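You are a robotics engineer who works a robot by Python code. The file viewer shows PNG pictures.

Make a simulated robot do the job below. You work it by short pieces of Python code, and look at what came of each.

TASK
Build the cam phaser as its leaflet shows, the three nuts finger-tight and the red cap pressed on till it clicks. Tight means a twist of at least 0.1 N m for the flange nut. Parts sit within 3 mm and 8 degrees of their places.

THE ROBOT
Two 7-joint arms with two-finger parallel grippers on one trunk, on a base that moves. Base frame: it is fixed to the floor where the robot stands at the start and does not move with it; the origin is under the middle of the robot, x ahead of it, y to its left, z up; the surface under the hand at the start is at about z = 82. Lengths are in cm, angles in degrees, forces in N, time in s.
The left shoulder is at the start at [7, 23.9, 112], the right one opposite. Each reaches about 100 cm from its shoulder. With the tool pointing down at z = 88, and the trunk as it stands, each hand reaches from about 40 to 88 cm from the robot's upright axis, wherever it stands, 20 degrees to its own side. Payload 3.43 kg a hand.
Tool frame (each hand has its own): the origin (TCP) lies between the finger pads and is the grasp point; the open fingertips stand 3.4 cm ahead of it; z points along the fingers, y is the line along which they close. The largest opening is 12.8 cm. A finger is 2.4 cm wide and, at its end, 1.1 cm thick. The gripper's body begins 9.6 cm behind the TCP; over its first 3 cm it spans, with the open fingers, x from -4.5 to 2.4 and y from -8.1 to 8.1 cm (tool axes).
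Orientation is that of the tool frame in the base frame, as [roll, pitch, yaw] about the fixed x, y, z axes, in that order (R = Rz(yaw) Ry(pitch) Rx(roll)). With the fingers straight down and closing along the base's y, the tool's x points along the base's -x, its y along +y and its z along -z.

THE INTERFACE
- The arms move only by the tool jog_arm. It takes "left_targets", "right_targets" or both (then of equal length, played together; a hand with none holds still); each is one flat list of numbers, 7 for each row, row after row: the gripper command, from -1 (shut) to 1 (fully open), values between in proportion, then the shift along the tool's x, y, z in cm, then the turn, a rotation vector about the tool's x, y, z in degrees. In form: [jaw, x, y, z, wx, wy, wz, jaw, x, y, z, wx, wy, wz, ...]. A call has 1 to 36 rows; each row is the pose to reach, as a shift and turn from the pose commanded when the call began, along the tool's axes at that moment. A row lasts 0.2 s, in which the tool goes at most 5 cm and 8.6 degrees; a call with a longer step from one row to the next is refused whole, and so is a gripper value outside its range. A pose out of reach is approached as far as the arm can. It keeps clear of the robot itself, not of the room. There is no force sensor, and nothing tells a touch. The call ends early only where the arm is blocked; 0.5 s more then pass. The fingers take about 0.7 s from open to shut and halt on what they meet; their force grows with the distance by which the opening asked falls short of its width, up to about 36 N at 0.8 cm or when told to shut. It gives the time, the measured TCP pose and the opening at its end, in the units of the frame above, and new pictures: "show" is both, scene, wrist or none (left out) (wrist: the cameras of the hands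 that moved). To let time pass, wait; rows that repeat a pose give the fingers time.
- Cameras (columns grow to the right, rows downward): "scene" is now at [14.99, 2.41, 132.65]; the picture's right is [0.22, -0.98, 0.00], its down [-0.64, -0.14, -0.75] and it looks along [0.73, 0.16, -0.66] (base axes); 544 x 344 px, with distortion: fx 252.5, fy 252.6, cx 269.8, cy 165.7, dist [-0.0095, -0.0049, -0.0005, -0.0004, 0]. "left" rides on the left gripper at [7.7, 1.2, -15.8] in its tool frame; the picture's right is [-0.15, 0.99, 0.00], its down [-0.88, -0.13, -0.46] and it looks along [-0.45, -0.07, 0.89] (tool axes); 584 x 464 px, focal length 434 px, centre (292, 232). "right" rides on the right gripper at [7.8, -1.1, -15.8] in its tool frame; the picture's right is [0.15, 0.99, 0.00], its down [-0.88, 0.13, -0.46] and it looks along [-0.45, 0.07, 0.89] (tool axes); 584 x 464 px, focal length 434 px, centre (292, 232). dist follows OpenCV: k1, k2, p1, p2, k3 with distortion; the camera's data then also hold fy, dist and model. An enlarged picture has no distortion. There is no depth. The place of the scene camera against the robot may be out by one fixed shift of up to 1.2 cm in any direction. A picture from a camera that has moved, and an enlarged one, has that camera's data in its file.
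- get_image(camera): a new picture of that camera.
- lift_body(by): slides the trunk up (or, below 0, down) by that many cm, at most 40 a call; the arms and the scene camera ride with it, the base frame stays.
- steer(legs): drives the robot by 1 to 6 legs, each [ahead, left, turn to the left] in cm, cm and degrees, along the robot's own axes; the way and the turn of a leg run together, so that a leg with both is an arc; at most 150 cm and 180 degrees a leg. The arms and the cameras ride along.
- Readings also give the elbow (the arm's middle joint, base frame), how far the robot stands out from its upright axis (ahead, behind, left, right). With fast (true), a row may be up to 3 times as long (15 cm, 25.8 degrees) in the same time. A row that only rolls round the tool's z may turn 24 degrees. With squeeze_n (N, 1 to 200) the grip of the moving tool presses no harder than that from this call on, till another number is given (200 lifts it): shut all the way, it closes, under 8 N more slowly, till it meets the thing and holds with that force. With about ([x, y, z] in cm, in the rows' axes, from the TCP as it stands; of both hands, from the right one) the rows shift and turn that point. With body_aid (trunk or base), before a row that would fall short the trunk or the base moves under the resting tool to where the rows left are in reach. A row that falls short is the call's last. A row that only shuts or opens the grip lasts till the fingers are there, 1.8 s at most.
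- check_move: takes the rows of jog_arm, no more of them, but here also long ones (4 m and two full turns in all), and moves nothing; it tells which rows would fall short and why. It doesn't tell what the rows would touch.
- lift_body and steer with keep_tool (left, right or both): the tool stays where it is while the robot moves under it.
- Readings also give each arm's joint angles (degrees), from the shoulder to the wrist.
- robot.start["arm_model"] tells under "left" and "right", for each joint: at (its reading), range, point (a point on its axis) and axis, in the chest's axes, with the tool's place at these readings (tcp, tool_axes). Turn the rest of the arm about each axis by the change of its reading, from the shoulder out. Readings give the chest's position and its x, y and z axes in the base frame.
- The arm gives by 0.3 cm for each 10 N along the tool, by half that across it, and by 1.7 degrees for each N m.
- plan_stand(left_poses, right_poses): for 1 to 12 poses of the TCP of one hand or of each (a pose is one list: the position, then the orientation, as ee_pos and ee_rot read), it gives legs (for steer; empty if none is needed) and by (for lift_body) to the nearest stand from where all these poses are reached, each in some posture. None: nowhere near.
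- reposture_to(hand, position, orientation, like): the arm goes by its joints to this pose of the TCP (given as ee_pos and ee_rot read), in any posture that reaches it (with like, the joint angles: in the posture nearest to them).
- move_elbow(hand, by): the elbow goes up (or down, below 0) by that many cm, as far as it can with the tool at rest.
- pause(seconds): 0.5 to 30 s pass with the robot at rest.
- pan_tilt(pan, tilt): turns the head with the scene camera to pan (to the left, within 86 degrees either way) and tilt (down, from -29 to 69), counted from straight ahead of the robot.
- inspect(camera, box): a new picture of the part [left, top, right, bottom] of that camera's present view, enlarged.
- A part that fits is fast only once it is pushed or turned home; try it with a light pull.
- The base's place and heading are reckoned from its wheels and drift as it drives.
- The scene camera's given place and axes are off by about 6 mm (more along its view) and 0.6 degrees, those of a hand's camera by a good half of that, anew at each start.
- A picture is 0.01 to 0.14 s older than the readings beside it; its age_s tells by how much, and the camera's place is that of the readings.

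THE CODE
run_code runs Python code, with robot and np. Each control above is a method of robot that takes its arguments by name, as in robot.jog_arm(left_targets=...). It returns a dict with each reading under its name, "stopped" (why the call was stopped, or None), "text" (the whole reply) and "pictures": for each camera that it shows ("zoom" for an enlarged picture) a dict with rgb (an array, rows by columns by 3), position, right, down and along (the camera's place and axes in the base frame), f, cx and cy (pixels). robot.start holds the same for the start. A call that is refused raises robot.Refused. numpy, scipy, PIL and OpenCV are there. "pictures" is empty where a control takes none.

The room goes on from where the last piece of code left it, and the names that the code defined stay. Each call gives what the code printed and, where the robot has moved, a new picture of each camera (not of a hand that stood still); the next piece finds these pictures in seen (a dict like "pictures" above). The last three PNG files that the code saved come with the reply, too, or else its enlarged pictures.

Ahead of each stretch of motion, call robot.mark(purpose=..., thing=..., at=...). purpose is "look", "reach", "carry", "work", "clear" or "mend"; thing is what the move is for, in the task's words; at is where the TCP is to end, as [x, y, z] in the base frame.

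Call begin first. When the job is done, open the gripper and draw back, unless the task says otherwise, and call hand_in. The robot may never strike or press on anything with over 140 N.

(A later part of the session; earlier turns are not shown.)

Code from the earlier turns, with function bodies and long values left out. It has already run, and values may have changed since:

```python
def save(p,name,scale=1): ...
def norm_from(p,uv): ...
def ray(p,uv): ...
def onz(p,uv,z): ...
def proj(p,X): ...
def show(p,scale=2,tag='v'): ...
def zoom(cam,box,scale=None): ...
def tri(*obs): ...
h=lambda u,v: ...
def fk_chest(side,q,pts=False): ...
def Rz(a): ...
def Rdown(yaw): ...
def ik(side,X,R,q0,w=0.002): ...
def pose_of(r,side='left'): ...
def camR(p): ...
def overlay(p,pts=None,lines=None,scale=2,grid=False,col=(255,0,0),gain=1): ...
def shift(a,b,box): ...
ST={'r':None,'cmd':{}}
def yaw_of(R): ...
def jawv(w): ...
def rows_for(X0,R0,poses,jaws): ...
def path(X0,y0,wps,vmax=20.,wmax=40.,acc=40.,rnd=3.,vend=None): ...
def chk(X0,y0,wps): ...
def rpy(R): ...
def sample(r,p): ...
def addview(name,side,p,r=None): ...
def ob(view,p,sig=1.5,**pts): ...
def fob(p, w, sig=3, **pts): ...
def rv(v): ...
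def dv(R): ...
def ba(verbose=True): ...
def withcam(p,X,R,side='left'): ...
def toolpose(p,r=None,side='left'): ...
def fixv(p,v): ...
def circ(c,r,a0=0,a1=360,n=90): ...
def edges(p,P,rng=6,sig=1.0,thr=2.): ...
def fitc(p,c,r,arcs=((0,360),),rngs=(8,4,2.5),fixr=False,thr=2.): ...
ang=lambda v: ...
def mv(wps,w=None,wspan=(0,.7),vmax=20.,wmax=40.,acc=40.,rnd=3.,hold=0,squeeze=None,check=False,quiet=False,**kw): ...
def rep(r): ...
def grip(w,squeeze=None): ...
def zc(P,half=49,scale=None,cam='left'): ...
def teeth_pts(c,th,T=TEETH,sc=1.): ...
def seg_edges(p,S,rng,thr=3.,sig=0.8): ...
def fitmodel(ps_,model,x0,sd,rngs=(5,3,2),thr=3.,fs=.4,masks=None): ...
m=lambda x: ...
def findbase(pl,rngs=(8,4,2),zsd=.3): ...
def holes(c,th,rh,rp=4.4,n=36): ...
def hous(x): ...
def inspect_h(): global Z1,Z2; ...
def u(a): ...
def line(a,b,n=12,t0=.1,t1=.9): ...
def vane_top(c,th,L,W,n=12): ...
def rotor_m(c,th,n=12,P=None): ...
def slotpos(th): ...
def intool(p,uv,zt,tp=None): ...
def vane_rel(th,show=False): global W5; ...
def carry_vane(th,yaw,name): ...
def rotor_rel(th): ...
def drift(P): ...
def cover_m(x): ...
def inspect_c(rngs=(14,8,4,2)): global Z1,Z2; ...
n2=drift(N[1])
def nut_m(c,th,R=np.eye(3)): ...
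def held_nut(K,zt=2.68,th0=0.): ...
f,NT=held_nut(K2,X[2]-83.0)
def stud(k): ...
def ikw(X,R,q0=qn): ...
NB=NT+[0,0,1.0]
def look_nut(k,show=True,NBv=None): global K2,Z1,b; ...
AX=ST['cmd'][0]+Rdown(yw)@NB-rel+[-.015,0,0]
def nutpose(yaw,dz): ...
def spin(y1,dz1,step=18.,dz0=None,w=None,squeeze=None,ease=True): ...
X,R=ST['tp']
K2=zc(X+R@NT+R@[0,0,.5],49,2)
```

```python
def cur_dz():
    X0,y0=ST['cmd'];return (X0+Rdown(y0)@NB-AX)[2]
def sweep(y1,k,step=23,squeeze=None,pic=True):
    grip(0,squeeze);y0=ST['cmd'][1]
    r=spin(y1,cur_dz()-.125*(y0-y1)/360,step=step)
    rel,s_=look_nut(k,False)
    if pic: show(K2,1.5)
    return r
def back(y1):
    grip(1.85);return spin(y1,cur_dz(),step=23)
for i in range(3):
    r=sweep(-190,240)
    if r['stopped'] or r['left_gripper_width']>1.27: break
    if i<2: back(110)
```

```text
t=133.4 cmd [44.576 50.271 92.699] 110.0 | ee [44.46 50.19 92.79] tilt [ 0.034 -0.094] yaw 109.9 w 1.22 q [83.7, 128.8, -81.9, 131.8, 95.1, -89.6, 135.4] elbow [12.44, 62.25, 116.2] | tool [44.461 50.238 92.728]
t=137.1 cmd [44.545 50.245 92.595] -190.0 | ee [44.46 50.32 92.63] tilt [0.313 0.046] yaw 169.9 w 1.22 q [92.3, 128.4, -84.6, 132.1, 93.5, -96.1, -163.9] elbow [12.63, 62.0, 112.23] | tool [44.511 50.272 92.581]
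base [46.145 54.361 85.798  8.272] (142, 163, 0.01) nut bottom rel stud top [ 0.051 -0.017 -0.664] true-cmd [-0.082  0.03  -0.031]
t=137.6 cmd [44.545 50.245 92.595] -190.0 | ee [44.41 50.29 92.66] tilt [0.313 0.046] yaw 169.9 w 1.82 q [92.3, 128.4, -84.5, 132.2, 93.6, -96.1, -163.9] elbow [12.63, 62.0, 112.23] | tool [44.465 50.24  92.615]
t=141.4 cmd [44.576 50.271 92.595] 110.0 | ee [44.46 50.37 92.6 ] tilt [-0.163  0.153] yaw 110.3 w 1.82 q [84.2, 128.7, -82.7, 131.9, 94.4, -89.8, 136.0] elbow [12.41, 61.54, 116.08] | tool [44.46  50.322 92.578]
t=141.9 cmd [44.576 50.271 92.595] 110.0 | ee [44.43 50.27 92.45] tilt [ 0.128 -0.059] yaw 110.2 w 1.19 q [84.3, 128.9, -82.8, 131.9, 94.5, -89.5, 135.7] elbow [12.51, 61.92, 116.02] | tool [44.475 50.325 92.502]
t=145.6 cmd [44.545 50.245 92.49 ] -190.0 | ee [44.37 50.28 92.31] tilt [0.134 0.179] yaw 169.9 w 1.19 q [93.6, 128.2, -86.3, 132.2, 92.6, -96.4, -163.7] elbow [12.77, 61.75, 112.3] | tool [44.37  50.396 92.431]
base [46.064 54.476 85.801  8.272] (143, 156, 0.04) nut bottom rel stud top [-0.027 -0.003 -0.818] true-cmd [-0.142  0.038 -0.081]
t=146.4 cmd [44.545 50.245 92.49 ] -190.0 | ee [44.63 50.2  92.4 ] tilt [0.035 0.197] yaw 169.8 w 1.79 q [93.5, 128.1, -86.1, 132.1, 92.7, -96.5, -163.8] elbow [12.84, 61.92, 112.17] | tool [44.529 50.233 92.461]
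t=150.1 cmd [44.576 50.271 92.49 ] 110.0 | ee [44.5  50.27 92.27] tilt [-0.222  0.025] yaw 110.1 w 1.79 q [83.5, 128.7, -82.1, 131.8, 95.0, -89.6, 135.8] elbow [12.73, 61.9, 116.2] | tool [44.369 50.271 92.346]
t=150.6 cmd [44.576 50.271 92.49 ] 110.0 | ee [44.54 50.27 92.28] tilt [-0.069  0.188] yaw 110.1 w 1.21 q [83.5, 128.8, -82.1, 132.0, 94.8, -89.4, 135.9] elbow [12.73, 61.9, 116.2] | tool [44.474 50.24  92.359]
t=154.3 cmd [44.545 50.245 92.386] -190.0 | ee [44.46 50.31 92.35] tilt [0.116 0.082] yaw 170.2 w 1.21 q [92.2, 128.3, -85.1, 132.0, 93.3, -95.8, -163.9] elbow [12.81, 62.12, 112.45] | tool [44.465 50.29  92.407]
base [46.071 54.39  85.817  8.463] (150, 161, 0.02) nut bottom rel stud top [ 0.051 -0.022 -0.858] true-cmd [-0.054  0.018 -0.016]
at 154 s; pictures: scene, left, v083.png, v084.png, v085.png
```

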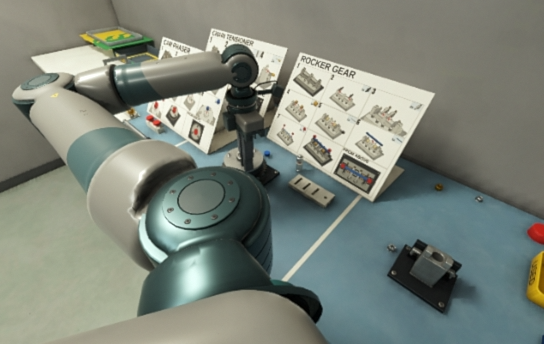

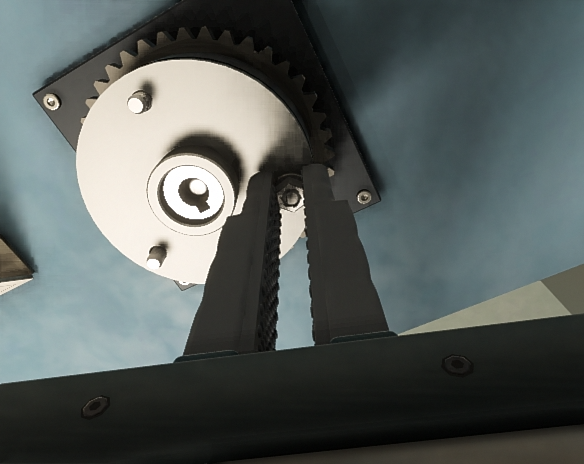

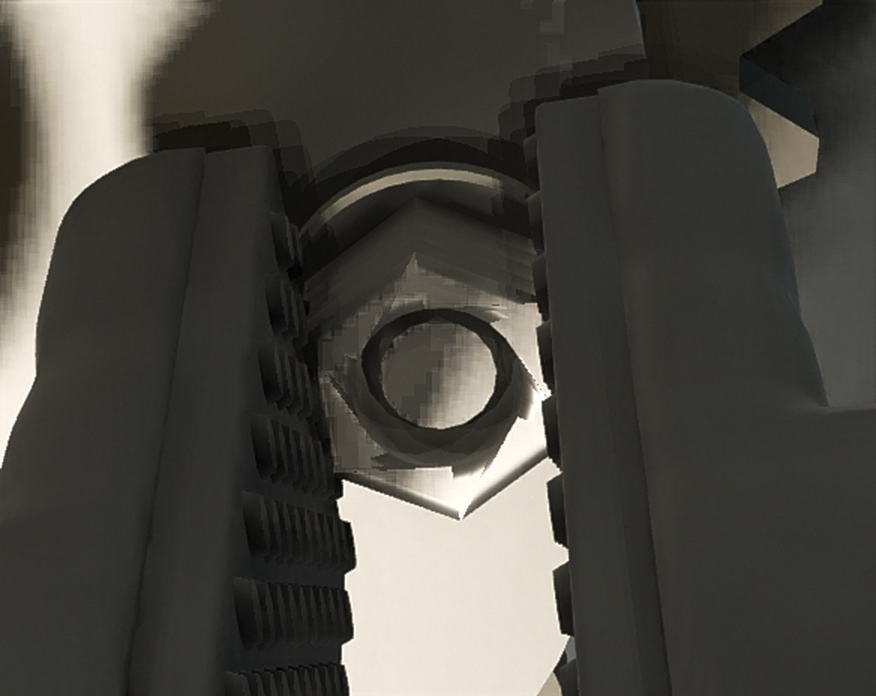

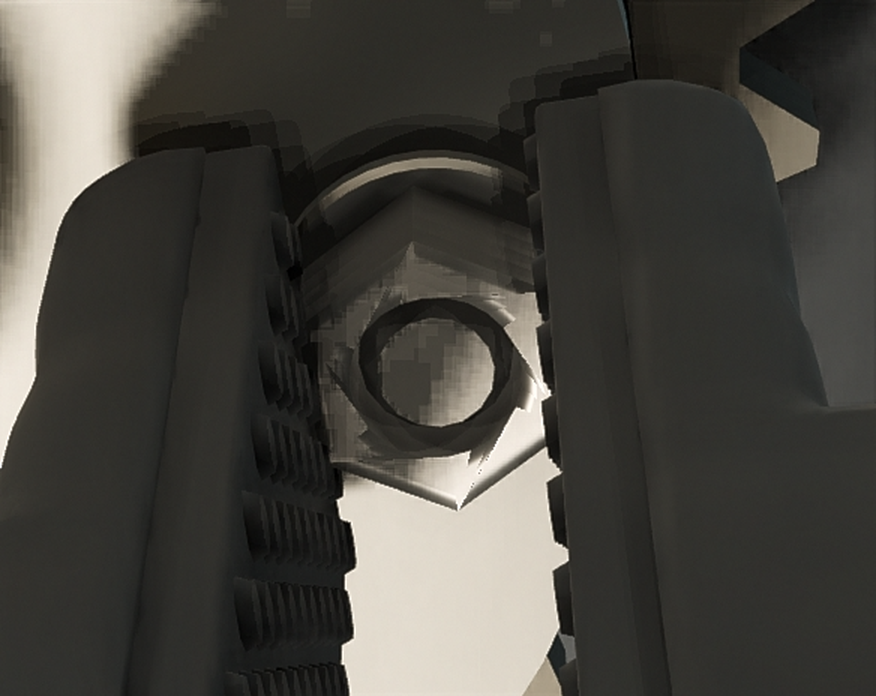

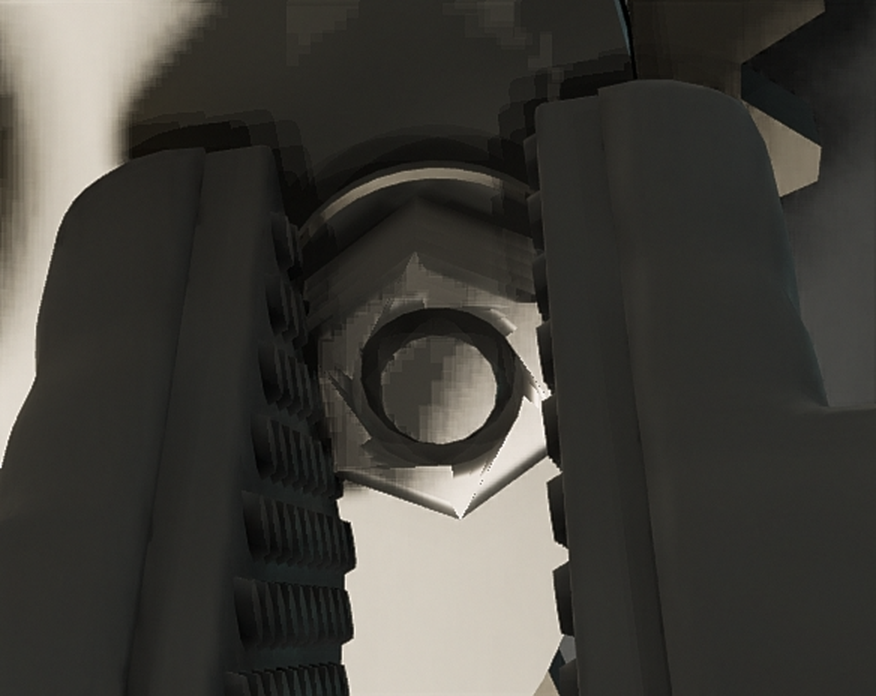

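```python
back(110)
grip(0,25)
for y1 in (-10,-100,-190):
    y0=ST['cmd'][1]
    r=spin(y1,cur_dz()-.125*(y0-y1)/360,step=20)
    rel,s_=look_nut(240,False);show(K2,1.5)
    if r['stopped'] or r['left_gripper_width']>1.29: break
```

```text
t=154.9 cmd [44.545 50.245 92.386] -190.0 | ee [44.41 50.29 92.38] tilt [0.017 0.099] yaw 170.1 w 1.77 q [92.2, 128.3, -85.0, 132.1, 93.4, -95.8, -163.9] elbow [12.81, 62.12, 112.45] | tool [44.417 50.266 92.442]
t=158.7 cmd [44.576 50.271 92.386] 110.0 | ee [44.35 50.25 92.4 ] tilt [0.049 0.445] yaw 110.3 w 1.77 q [84.6, 128.8, -83.1, 132.3, 93.9, -89.7, 136.2] elbow [12.48, 61.88, 115.89] | tool [44.399 50.373 92.359]
t=159.6 cmd [44.576 50.271 92.386] 110.0 | ee [44.31 50.34 92.37] tilt [0.306 0.326] yaw 110.3 w 1.25 q [84.6, 129.0, -83.1, 132.2, 94.0, -89.5, 135.9] elbow [12.44, 61.94, 116.28] | tool [44.409 50.407 92.349]
t=161.7 cmd [44.621 50.216 92.345] -10.0 | ee [44.57 50.19 92.29] tilt [ 0.18  -0.133] yaw -9.8 w 1.25 q [87.8, 128.6, -83.7, 131.9, 94.1, -92.2, 15.7] elbow [12.61, 62.13, 114.36] | tool [44.519 50.259 92.304]
base [46.083 54.359 85.728  8.421] (142, 162, 0.02) nut bottom rel stud top [ 0.032  0.001 -0.872] true-cmd [-0.087  0.046  0.011]
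t=163.5 cmd [44.568 50.193 92.313] -100.0 | ee [44.48 50.24 92.39] tilt [0.116 0.082] yaw -99.8 w 1.25 q [90.3, 128.4, -84.6, 132.1, 93.5, -94.1, -73.9] elbow [12.8, 61.94, 113.02] | tool [44.43  50.209 92.299]
base [46.07  54.37  85.764  8.427] (71, 88, 0.22) nut bottom rel stud top [ 0.01  -0.026 -0.913] true-cmd [-0.112  0.01   0.001]
t=165.5 cmd [44.545 50.245 92.282] -190.0 | ee [44.41 50.31 92.23] tilt [0.033 0.197] yaw 170.4 w 1.32 q [93.2, 128.3, -86.2, 132.2, 92.6, -96.0, -163.4] elbow [13.01, 62.14, 112.31] | tool [44.407 50.302 92.264]
base [46.076 54.401 85.782  8.398] (152, 167, 0.05) nut bottom rel stud top [-0.013 -0.012 -0.966] true-cmd [-0.118  0.019 -0.02 ]
at 166 s; pictures: scene, v086.png, v087.png, v088.png
```

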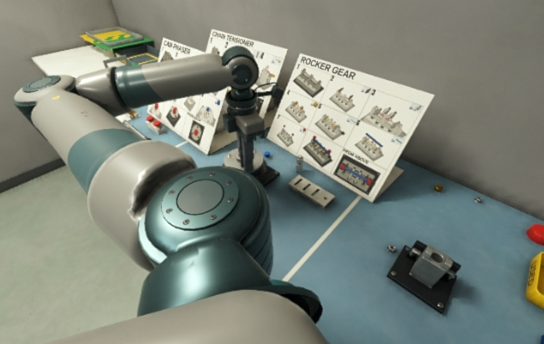

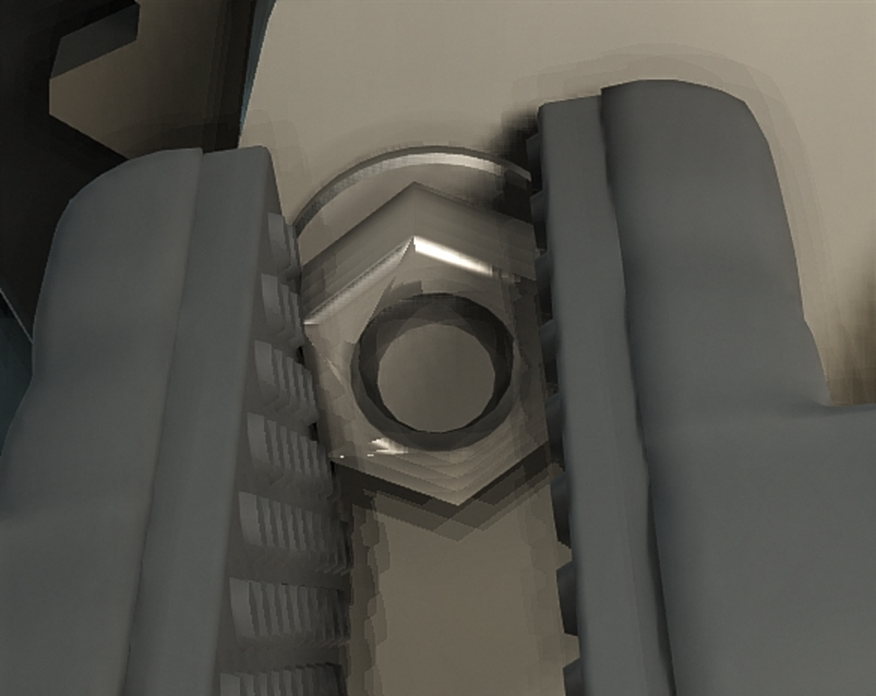

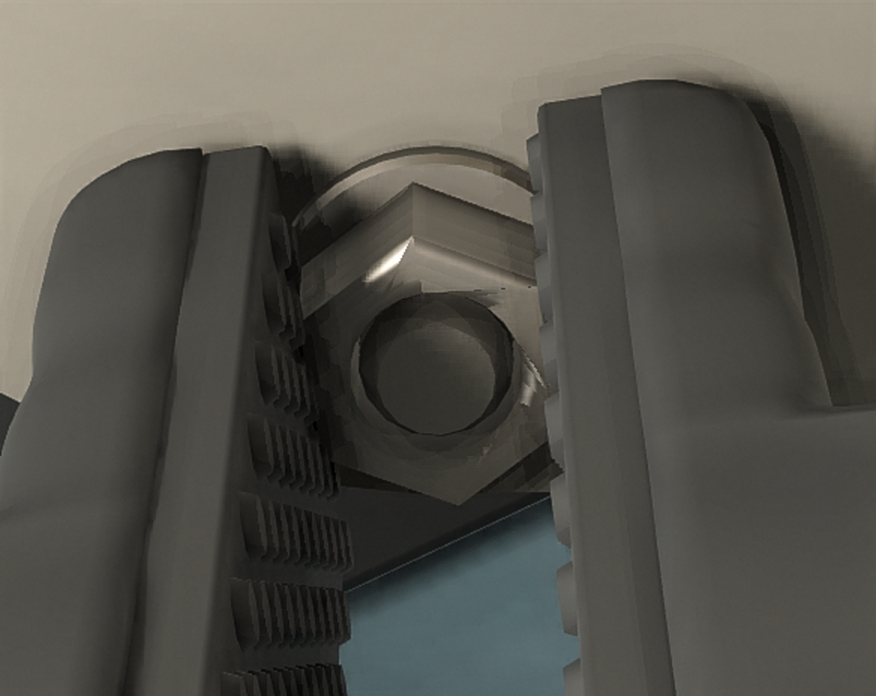

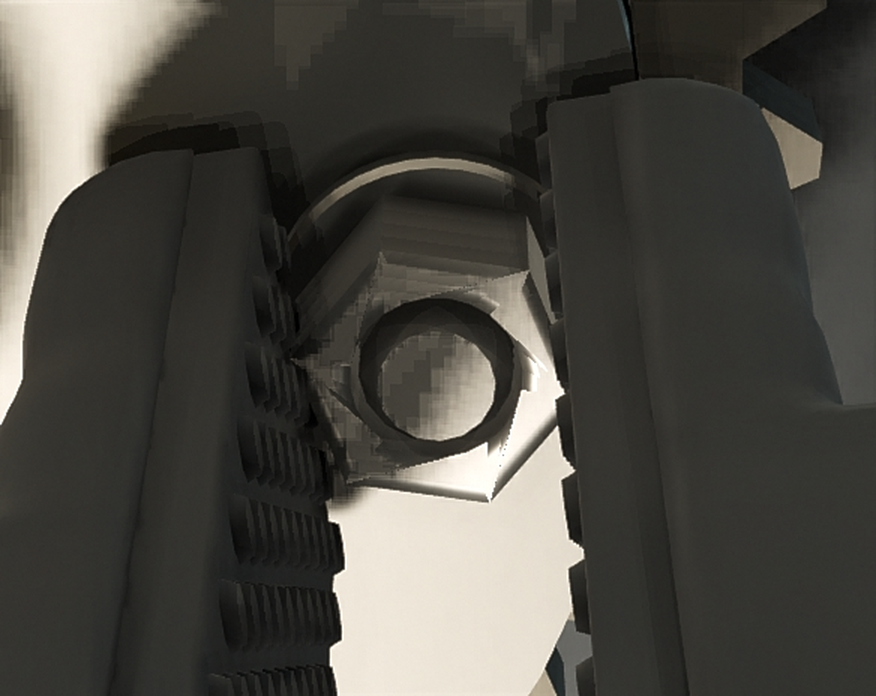

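```python
robot.mark(purpose='clear',thing='first flange nut',at=[44.5,50.2,97])
r=grip(1.9,200)
X,R=ST['tp'];K2=zc(X+R@NT+R@[0,0,.5],49,1.5)
X=ST['cmd'][0];yw=-60;tg=np.r_[n2[:2],83.0+.75+3.4]+[0,.1,0]
wp=[([X[0],X[1],97],-190,10),([56,36,98],-130),([tg[0]+.3,tg[1]+1,96],yw),(tg+[0,0,1],yw,12),(tg,yw,2.5)]
print(mv(wp,check=True,rnd=4,vmax=24,wmax=80))
robot.mark(purpose='reach',thing='second flange nut',at=[float(tg[0]),float(tg[1]),85.7])
try: r=mv(wp,rnd=4,vmax=24,wmax=80)
except robot.Refused as e:
    print(e);r=mv(wp,rnd=4,vmax=24,wmax=41)
K1=zc(np.r_[n2[:2],82.6],70,2)
```

```text
t=166.5 cmd [44.545 50.245 92.282] -190.0 | ee [44.42 50.33 92.2 ] tilt [-0.063  0.215] yaw 169.8 w 1.94 q [93.1, 128.3, -86.2, 132.1, 92.5, -96.0, -164.0] elbow [13.01, 62.14, 112.31] | tool [44.418 50.339 92.191]
v089.png
(17, 'every row is in reach')
row 4 steps farther than a row can; nothing moved
t=171.6 cmd [58.31  13.224 87.15 ] -60.0 | ee [58.24 13.13 86.99] tilt [-0.064  0.31 ] yaw -59.9 w 1.94 q [72.6, 64.5, -73.8, 133.4, 84.7, -95.6, 30.0] elbow [54.39, 46.58, 108.04] | tool [58.246 13.179 87.074]
v090.png
at 172 s; pictures: scene, left, v089.png, v090.png
```

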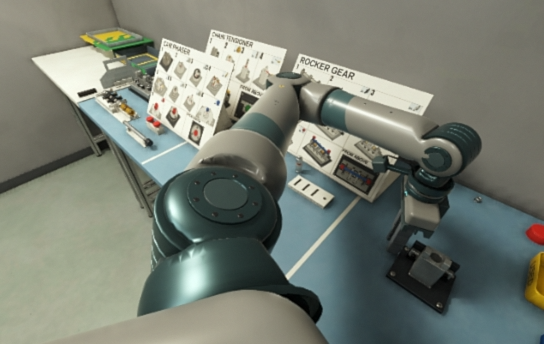

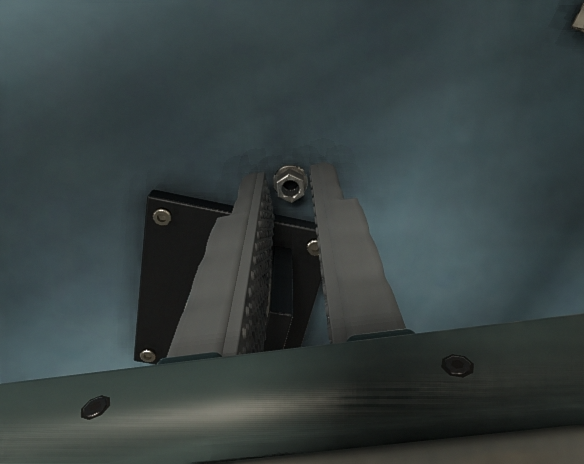

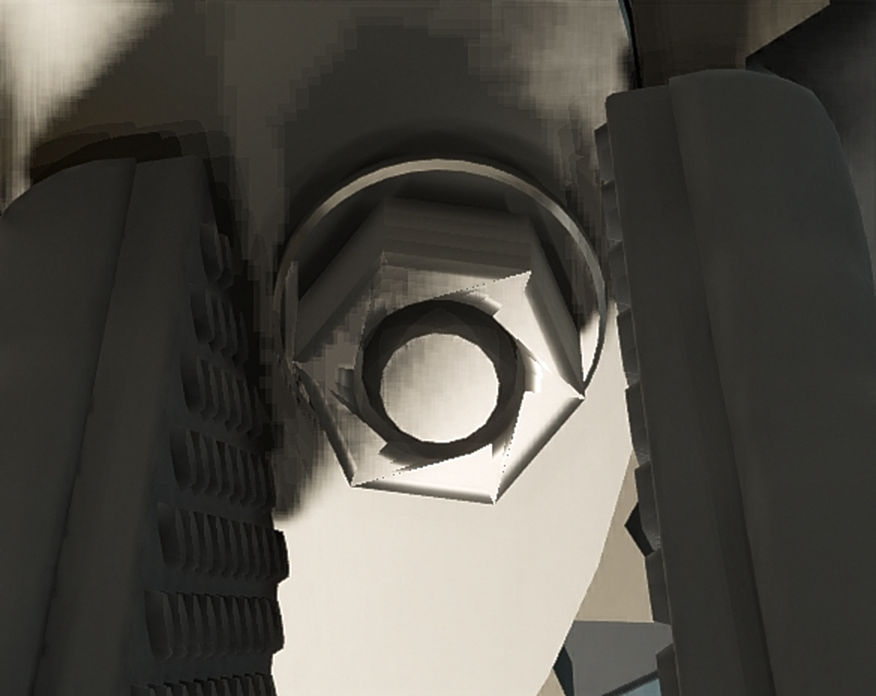

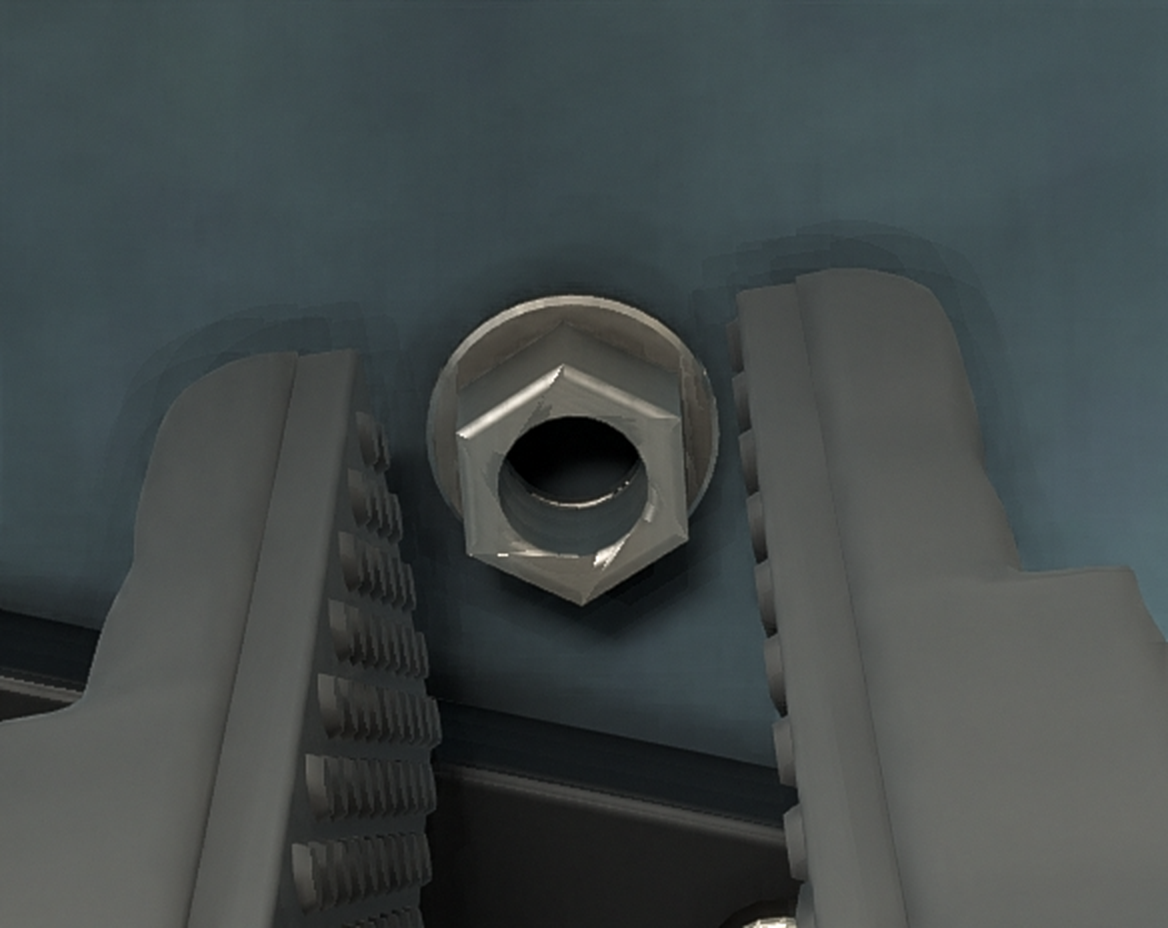

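```python
X,R=ST['tp']
P=onz(K1,[h(562,365),h(680,416),h(688,535),h(583,605),h(468,554),h(457,435)],83.0);c=P.mean(0);f=fitc(K1,c,.433,rngs=(6,3,2));th=np.mean([(ang(v)+60+30)%60-30 for v in P-c])-60
print(f,np.linalg.norm(P-c,axis=1).mean(),th,'bore bottom',onz(K1,h(572,504),82.0)-.433*u(-60))
E=onz(K1,[h(438,772),h(783,836)],83.0);print(E,(c-E)@u(98.4))
yw=th
for w in(1.9,1.3):
    cs=np.array([[sx*1.2,sy*(w/2+1.1),0] for sx in(-1,1) for sy in(-1,1)])@Rdown(yw).T;print(w,(cs+c-E[0])@u(98.4))
```

```text
(array([58.246, 13.107, 83.   ]), np.float64(0.43395871410268866), 0.0027035994587999435, 112) 0.7431044437151485 -64.02448765410654 bore bottom [58.204 13.019 82.   ]
[[58.146 11.108 83.   ]
 [60.252 11.455 83.   ]] [1.971 1.934]
1.9 [0.208 1.446 2.496 3.734]
1.3 [0.298 1.355 2.586 3.643]
at 172 s; pictures: none, as the robot has not moved
```

```python
tip=X+R@[0,0,3.4];d=np.r_[f[0][:2],82.26]-tip;print(d)
r=mv([(ST['cmd'][0]+d,yw-.1)],vmax=4)
r=grip(0)
X,R=ST['tp'];K2=zc(X+R@[0,0,3.],49)
f,NT=held_nut(K2,X[2]-83.0);print(f,NT)
overlay(K2,None,list(nut_m(f[0],yaw_of(R))))
```

```text
[-0.004 -0.091 -1.414]
t=172.7 cmd [58.306 13.133 85.736] -64.1 | ee [58.29 13.14 85.76] tilt [-0.044  0.09 ] yaw -63.9 w 1.94 q [71.1, 64.4, -74.6, 133.2, 82.7, -94.4, 25.7] elbow [54.71, 46.73, 107.57] | tool [58.309 13.132 85.729]
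t=173.2 cmd [58.306 13.133 85.736] -64.1 | ee [58.29 13.17 85.78] tilt [-0.088  0.18 ] yaw -63.9 w 1.22 q [71.1, 64.4, -74.6, 133.2, 82.8, -94.4, 25.6] elbow [54.71, 46.73, 107.57] | tool [58.31  13.161 85.746]
(array([58.317, 13.161, 83.   ]), np.float64(0.4345599966085787), 0.0015192618587321904, 114) [-0.007 -0.002  2.746]
at 173 s; pictures: scene, left, v091.png
```

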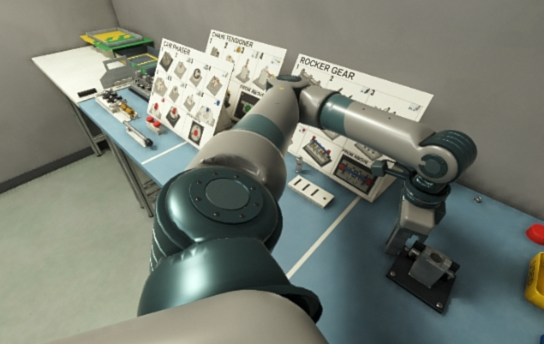

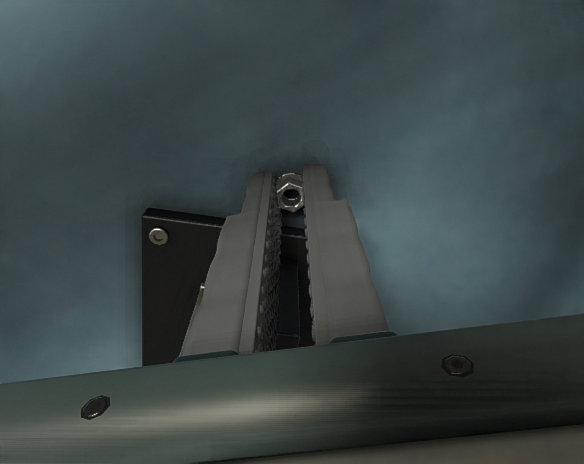

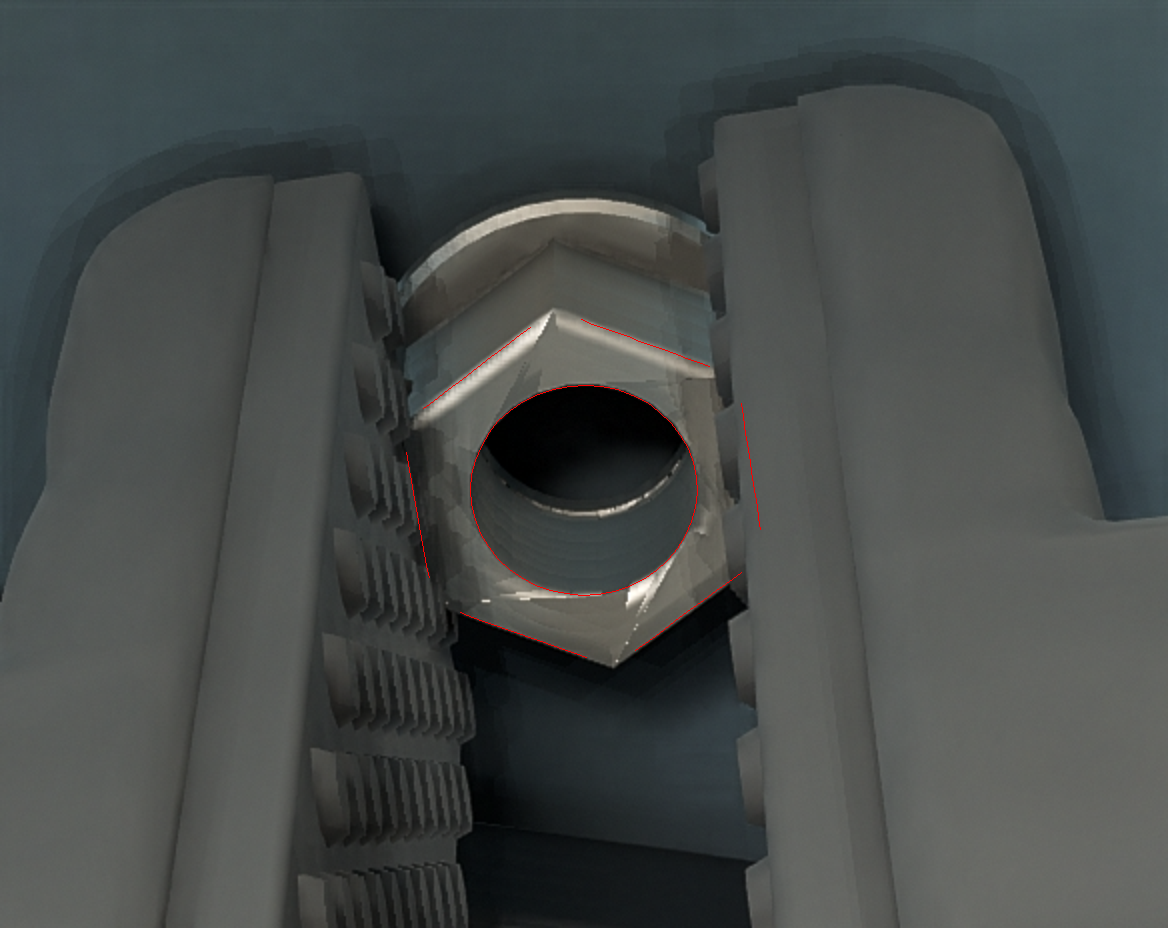

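```python
NT=np.array([0.,0.,2.73]);NB=NT+[0,0,1.0];yw=154;BIAS=np.array([-.1,.03,-.02])
tg=stud(120)+[0,0,.3]-Rdown(yw)@NB-BIAS;X=ST['cmd'][0];y0=ST['cmd'][1]
wp=[([X[0],X[1]+.1,89],y0,8),([X[0],X[1]+2,96],y0+20,14),([56,34,98],40),([tg[0]+.5,tg[1]-1,97.5],yw-10),(tg+[0,0,1.2],yw,7),(tg,yw,1.5)]
print(mv(wp,check=True,rnd=4,vmax=24,wmax=41.5))
robot.mark(purpose='carry',thing='second flange nut',at=list(map(float,tg-[0,0,.8])))
r=mv(wp,rnd=4,vmax=24,wmax=41.5)
rel,s_=look_nut(120)
```

```text
(34, 'left hand would fall short: row 25, 26, 27, 28, 29, 30, 31, 32, 33, 34 (row 25: joint 6, 7 at its end (1 is at the shoulder); short by 0.2 cm and 42.0 degrees; another posture of the arm reaches the last pose; with body_aid the robot looks for a place from which the rows are in reach)')
t=180.4 cmd [43.463 57.781 93.66 ] 154.0 | ee [43.37 57.91 93.68] tilt [-0.003  0.224] yaw 154.2 w 1.22 q [82.8, 133.1, -81.2, 121.6, 95.7, -90.4, 165.5] elbow [9.53, 60.79, 116.76] | tool [43.384 57.842 93.715]
v092.png
v093.png
base [46.127 54.397 85.763  8.374] (87, 99, 0.07) nut bottom rel stud top [-0.016  0.006  0.391] true-cmd [-0.109  0.027  0.071]
at 180 s; pictures: scene, left, v092.png, v093.png
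```

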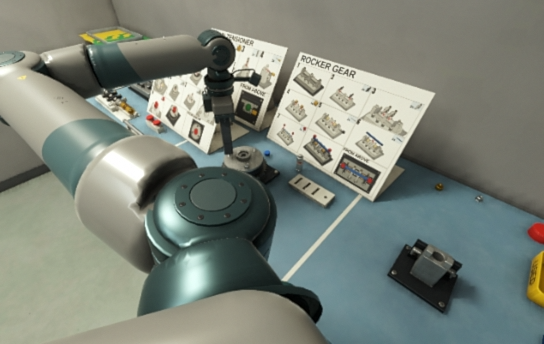

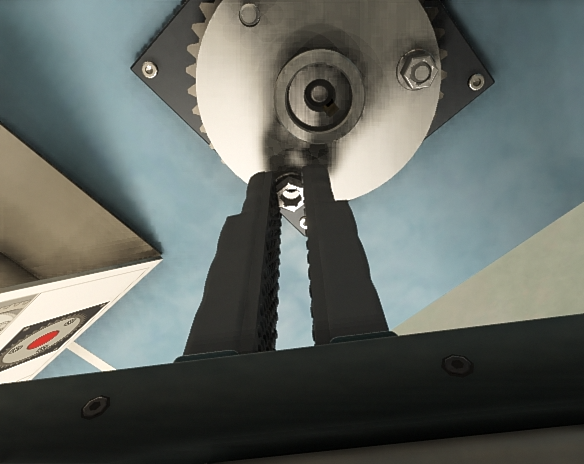

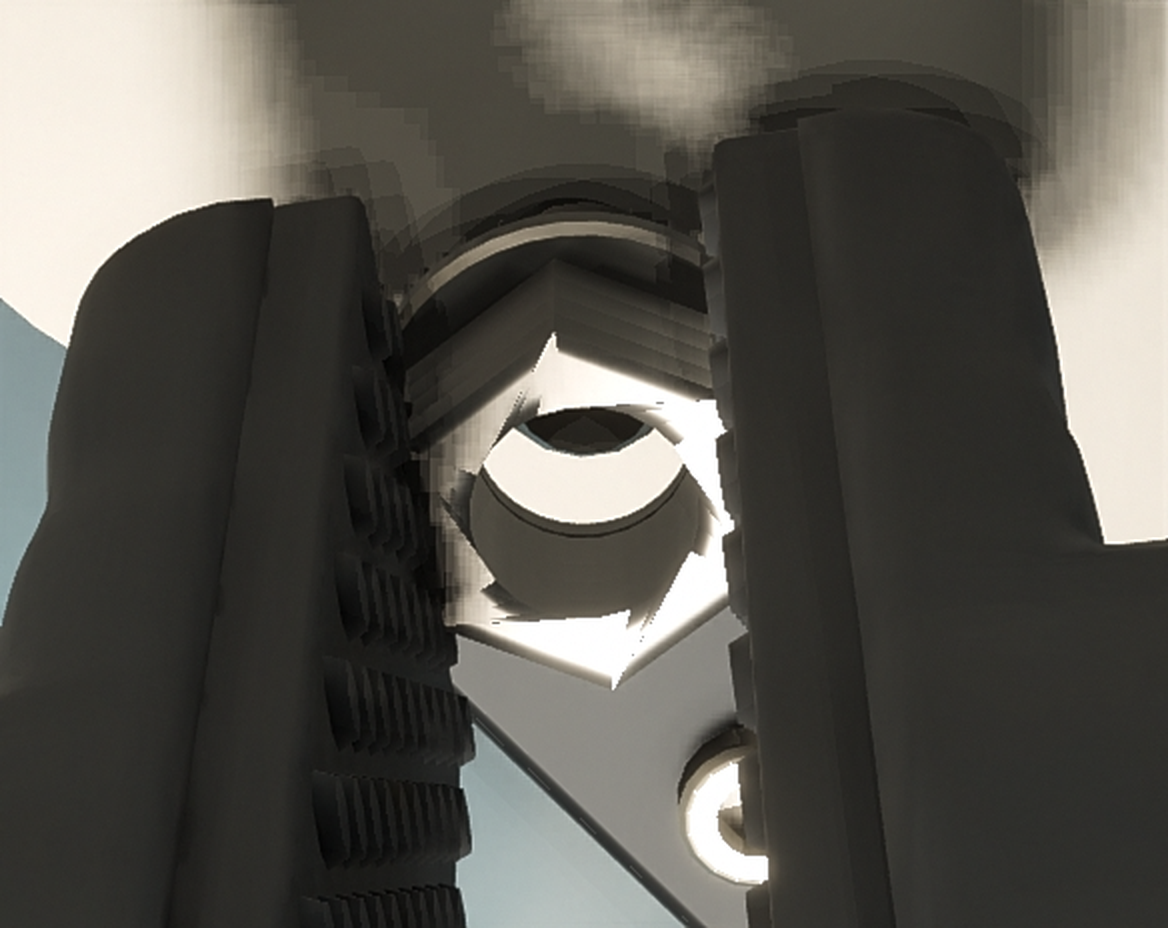

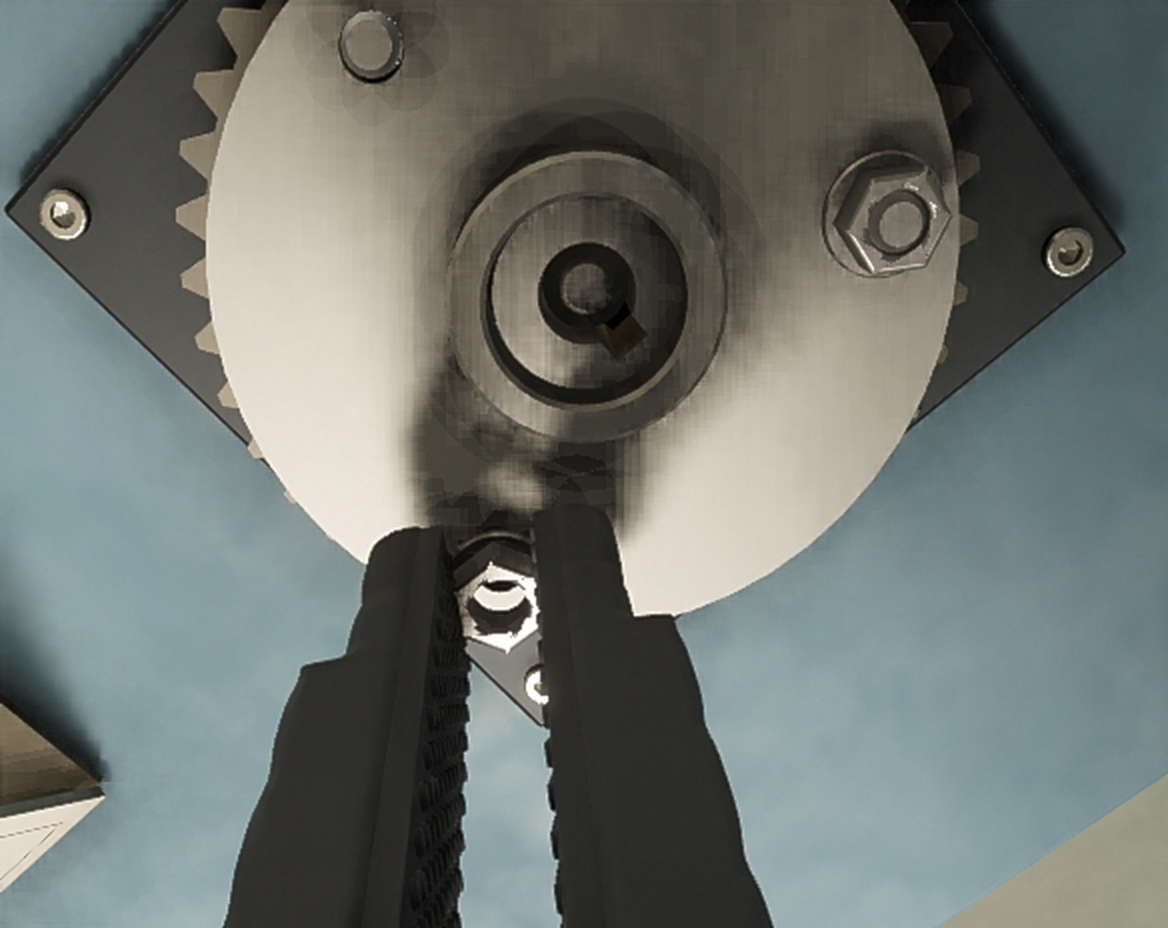

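```python
f=fitc(K2,s_-[0,0,.1],.4,arcs=((112,195),),fixr=True,rngs=(10,5,3));print(f[0]-s_)
AX=ST['cmd'][0]+Rdown(yw)@NB-rel+[0,0,.07]
r=mv([(nutpose(yw,-.1),yw,1.),(nutpose(yw,-.75),yw,1.2)],vmax=1.3,rnd=.05)
rel,s_=look_nut(120,False)
assert rel[2]<-.4
robot.mark(purpose='work',thing='second flange nut',at=list(map(float,nutpose(0,-1.05))))
r=spin(-176,-.62,step=22)
rel,s_=look_nut(120,False);show(K2,1.5)
```

```text
[ 0.011 -0.018 -0.1  ]
t=181.7 cmd [43.479 57.775 92.589] 154.0 | ee [43.35 57.73 92.75] tilt [0.087 0.18 ] yaw 154.2 w 1.22 q [82.9, 133.0, -82.8, 121.7, 94.9, -89.1, 165.5] elbow [9.32, 60.98, 116.58] | tool [43.323 57.752 92.765]
base [46.05  54.314 85.713  8.339] (87, 101, 0.24) nut bottom rel stud top [ 0.001 -0.004 -0.508] true-cmd [-0.11   0.027  0.243]
t=185.6 cmd [43.479 57.775 92.719] -176.0 | ee [43.26 57.84 92.7 ] tilt [0.1   0.007] yaw -176.1 w 1.22 q [91.9, 132.5, -84.4, 121.7, 92.5, -96.4, -164.5] elbow [9.56, 61.43, 112.52] | tool [43.285 57.794 92.702]
base [46.018 54.337 85.759  8.348] (97, 113, 0.12) nut bottom rel stud top [ 0.    -0.001 -0.617] true-cmd [-0.116  0.045  0.004]
at 186 s; pictures: scene, left, v094.png
```

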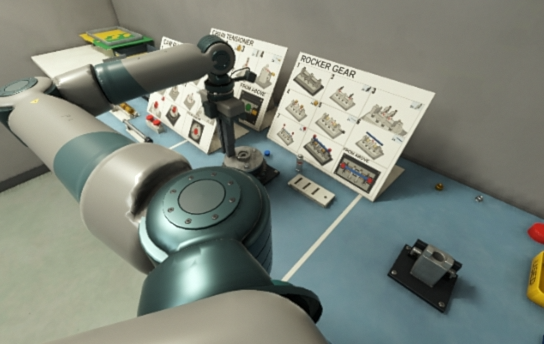

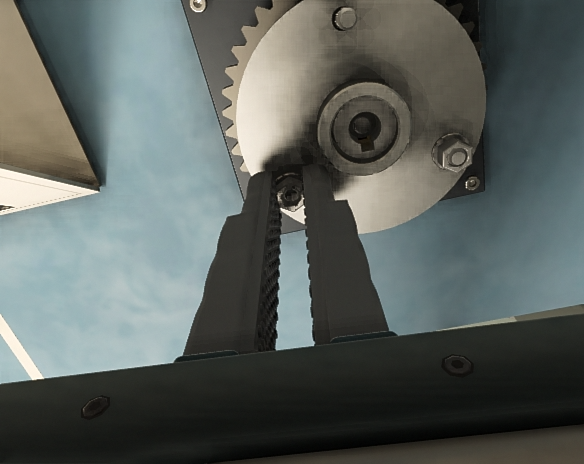

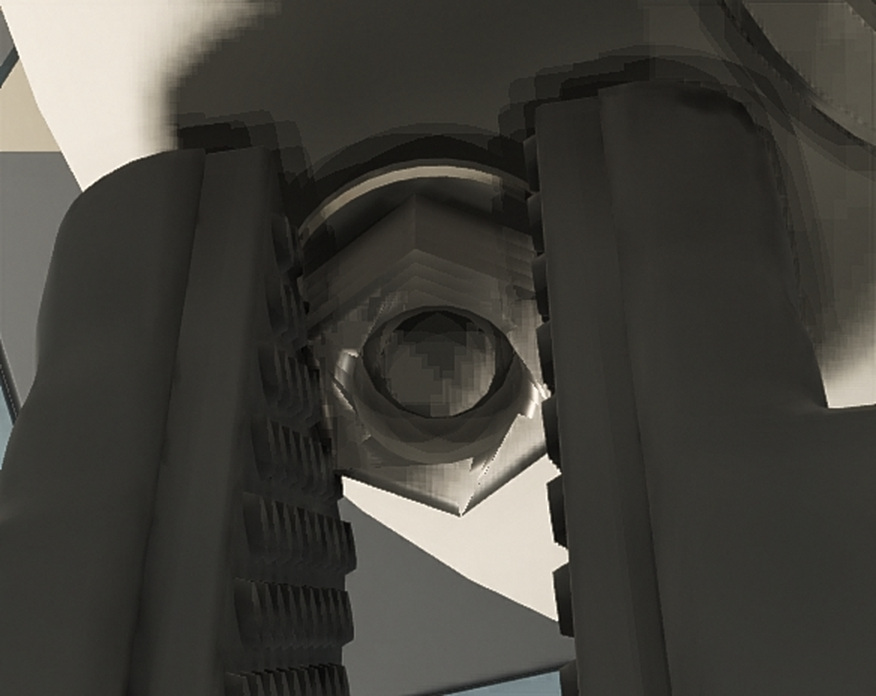

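```python
import io,contextlib
def quiet(fn,*a,**k):
    with contextlib.redirect_stdout(io.StringIO()) as s: r=fn(*a,**k)
    t=s.getvalue()
    if 'STOPPED' in t: print(t)
    return r
def rundown(k,ya,yb,n):
    for i in range(n):
        r=quiet(back,ya)
        if r['stopped']: return False
        quiet(grip,0)
        r=spin(yb,cur_dz()-.104,step=23);look_nut(k,False)
        if r['stopped'] or r['left_gripper_width']>1.28: show(K2,1.5);return False
    show(K2,1.5);return True
def finish(k,ya,ys):
    quiet(back,ya);quiet(grip,0,25)
    for y1 in ys:
        y0=ST['cmd'][1]
        r=spin(y1,cur_dz()-.125*(y0-y1)/360,step=20)
        look_nut(k,False);show(K2,1.5)
        if r['stopped'] or r['left_gripper_width']>1.29: break
if rundown(120,124,-176,3): finish(120,124,(-106,-176))
```

```text
t=194.4 cmd [43.479 57.775 92.615] -176.0 | ee [43.41 57.81 92.58] tilt [0.078 0.306] yaw -175.9 w 1.22 q [92.9, 132.5, -85.9, 122.0, 91.3, -96.2, -164.2] elbow [9.72, 61.27, 112.49] | tool [43.341 57.923 92.653]
base [46.057 54.5   85.776  8.39 ] (100, 114, 0.06) nut bottom rel stud top [ 0.018 -0.007 -0.683] true-cmd [-0.099  0.011  0.042]
t=203.4 cmd [43.479 57.775 92.511] -176.0 | ee [43.37 57.78 92.44] tilt [-0.027  0.399] yaw -176.1 w 1.21 q [92.1, 132.6, -86.4, 122.1, 91.1, -95.0, -164.4] elbow [9.67, 61.37, 113.3] | tool [43.338 57.863 92.443]
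base [46.054 54.434 85.698  8.382] (97, 113, 0.1) nut bottom rel stud top [ 0.014 -0.001 -0.815] true-cmd [-0.099  0.018  0.014]
t=212.0 cmd [43.479 57.775 92.407] -176.0 | ee [43.41 57.83 92.44] tilt [-0.1   -0.007] yaw -176.1 w 1.22 q [93.1, 132.4, -86.1, 121.6, 91.4, -96.3, -164.5] elbow [9.63, 61.17, 112.25] | tool [43.395 57.832 92.445]
base [46.126 54.376 85.776  8.34 ] (97, 116, 0.19) nut bottom rel stud top [-0.007 -0.002 -0.891] true-cmd [-0.114  0.044  0.043]
t=220.8 cmd [43.479 57.775 92.327] -106.0 | ee [43.31 57.95 92.26] tilt [-0.22  -0.043] yaw -105.6 w 1.3 q [91.3, 132.4, -85.7, 121.5, 92.2, -95.0, -94.4] elbow [9.77, 61.27, 113.11] | tool [43.348 57.901 92.356]
base [46.074 54.388 85.82   8.454] (139, 150, 0.01) nut bottom rel stud top [ 0.005  0.054 -1.023] true-cmd [-0.109  0.102 -0.01 ]
at 221 s; pictures: scene, left, v095.png, v096.png
```

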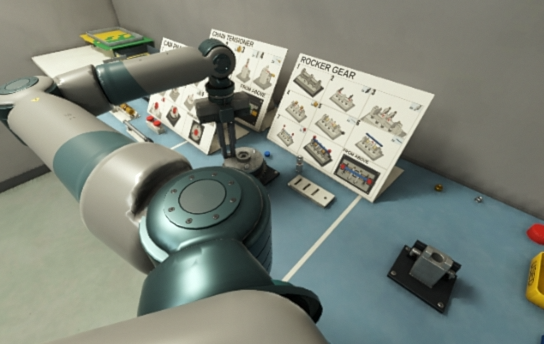

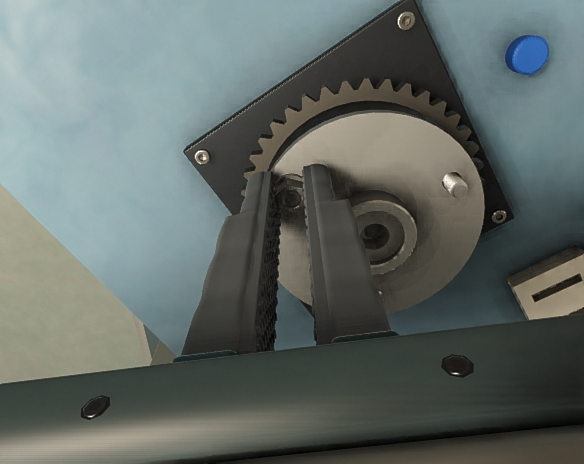

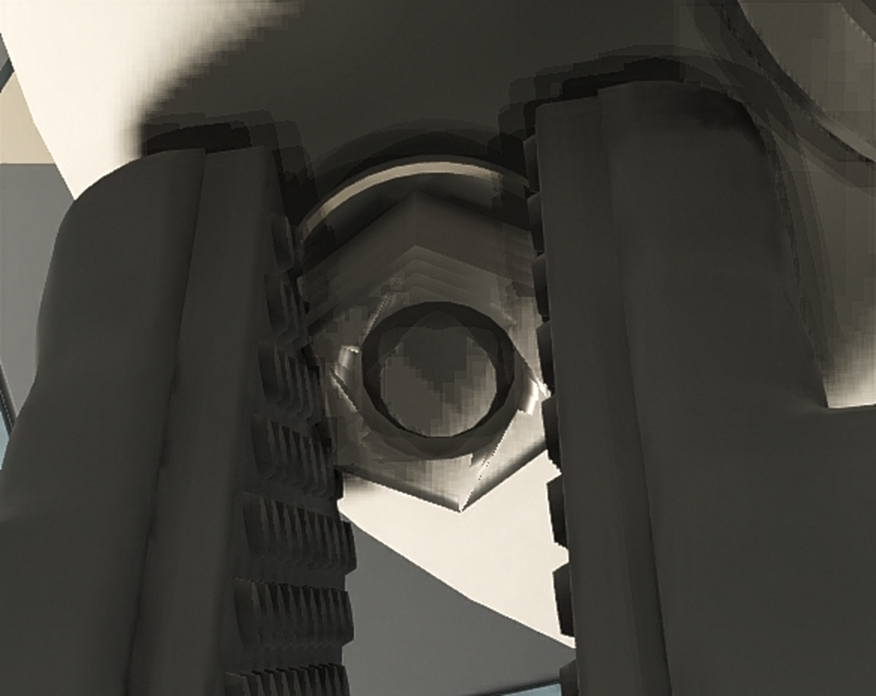

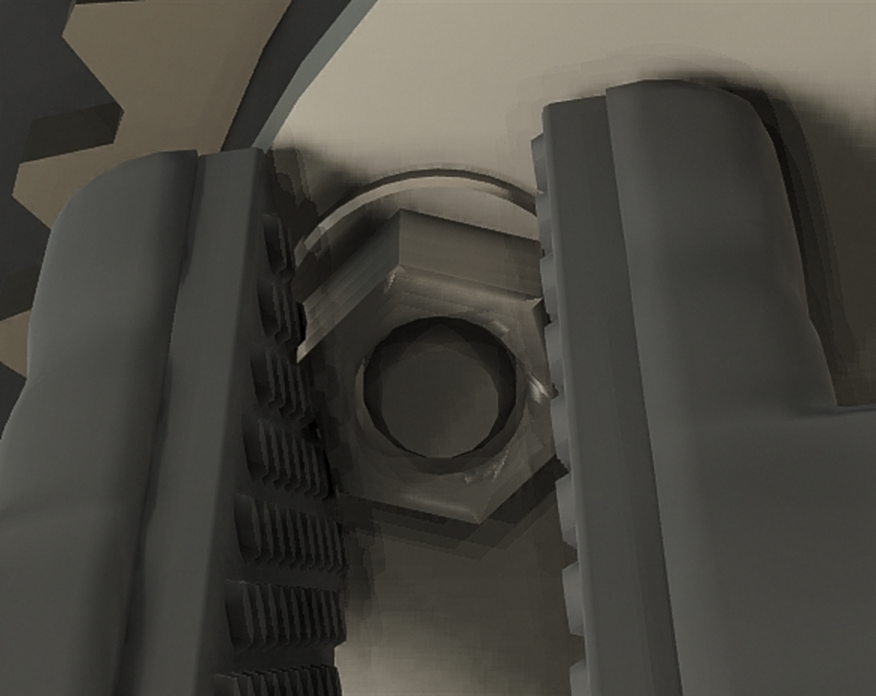

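```python
r=spin(-121,cur_dz(),step=5,ease=False)
look_nut(120,False);show(K2,1.5)
```

```text
t=222.0 cmd [43.479 57.775 92.327] -121.0 | ee [43.29 57.9  92.26] tilt [0.102 0.172] yaw -120.8 w 1.39 q [91.1, 132.6, -85.3, 121.9, 92.1, -94.9, -109.2] elbow [9.52, 61.23, 112.98] | tool [43.281 57.892 92.284]
base [46.013 54.431 85.745  8.35 ] (142, 158, 0.02) nut bottom rel stud top [ 0.007  0.014 -1.021] true-cmd [-0.114  0.049 -0.008]
at 222 s; pictures: scene, left, v097.png
```

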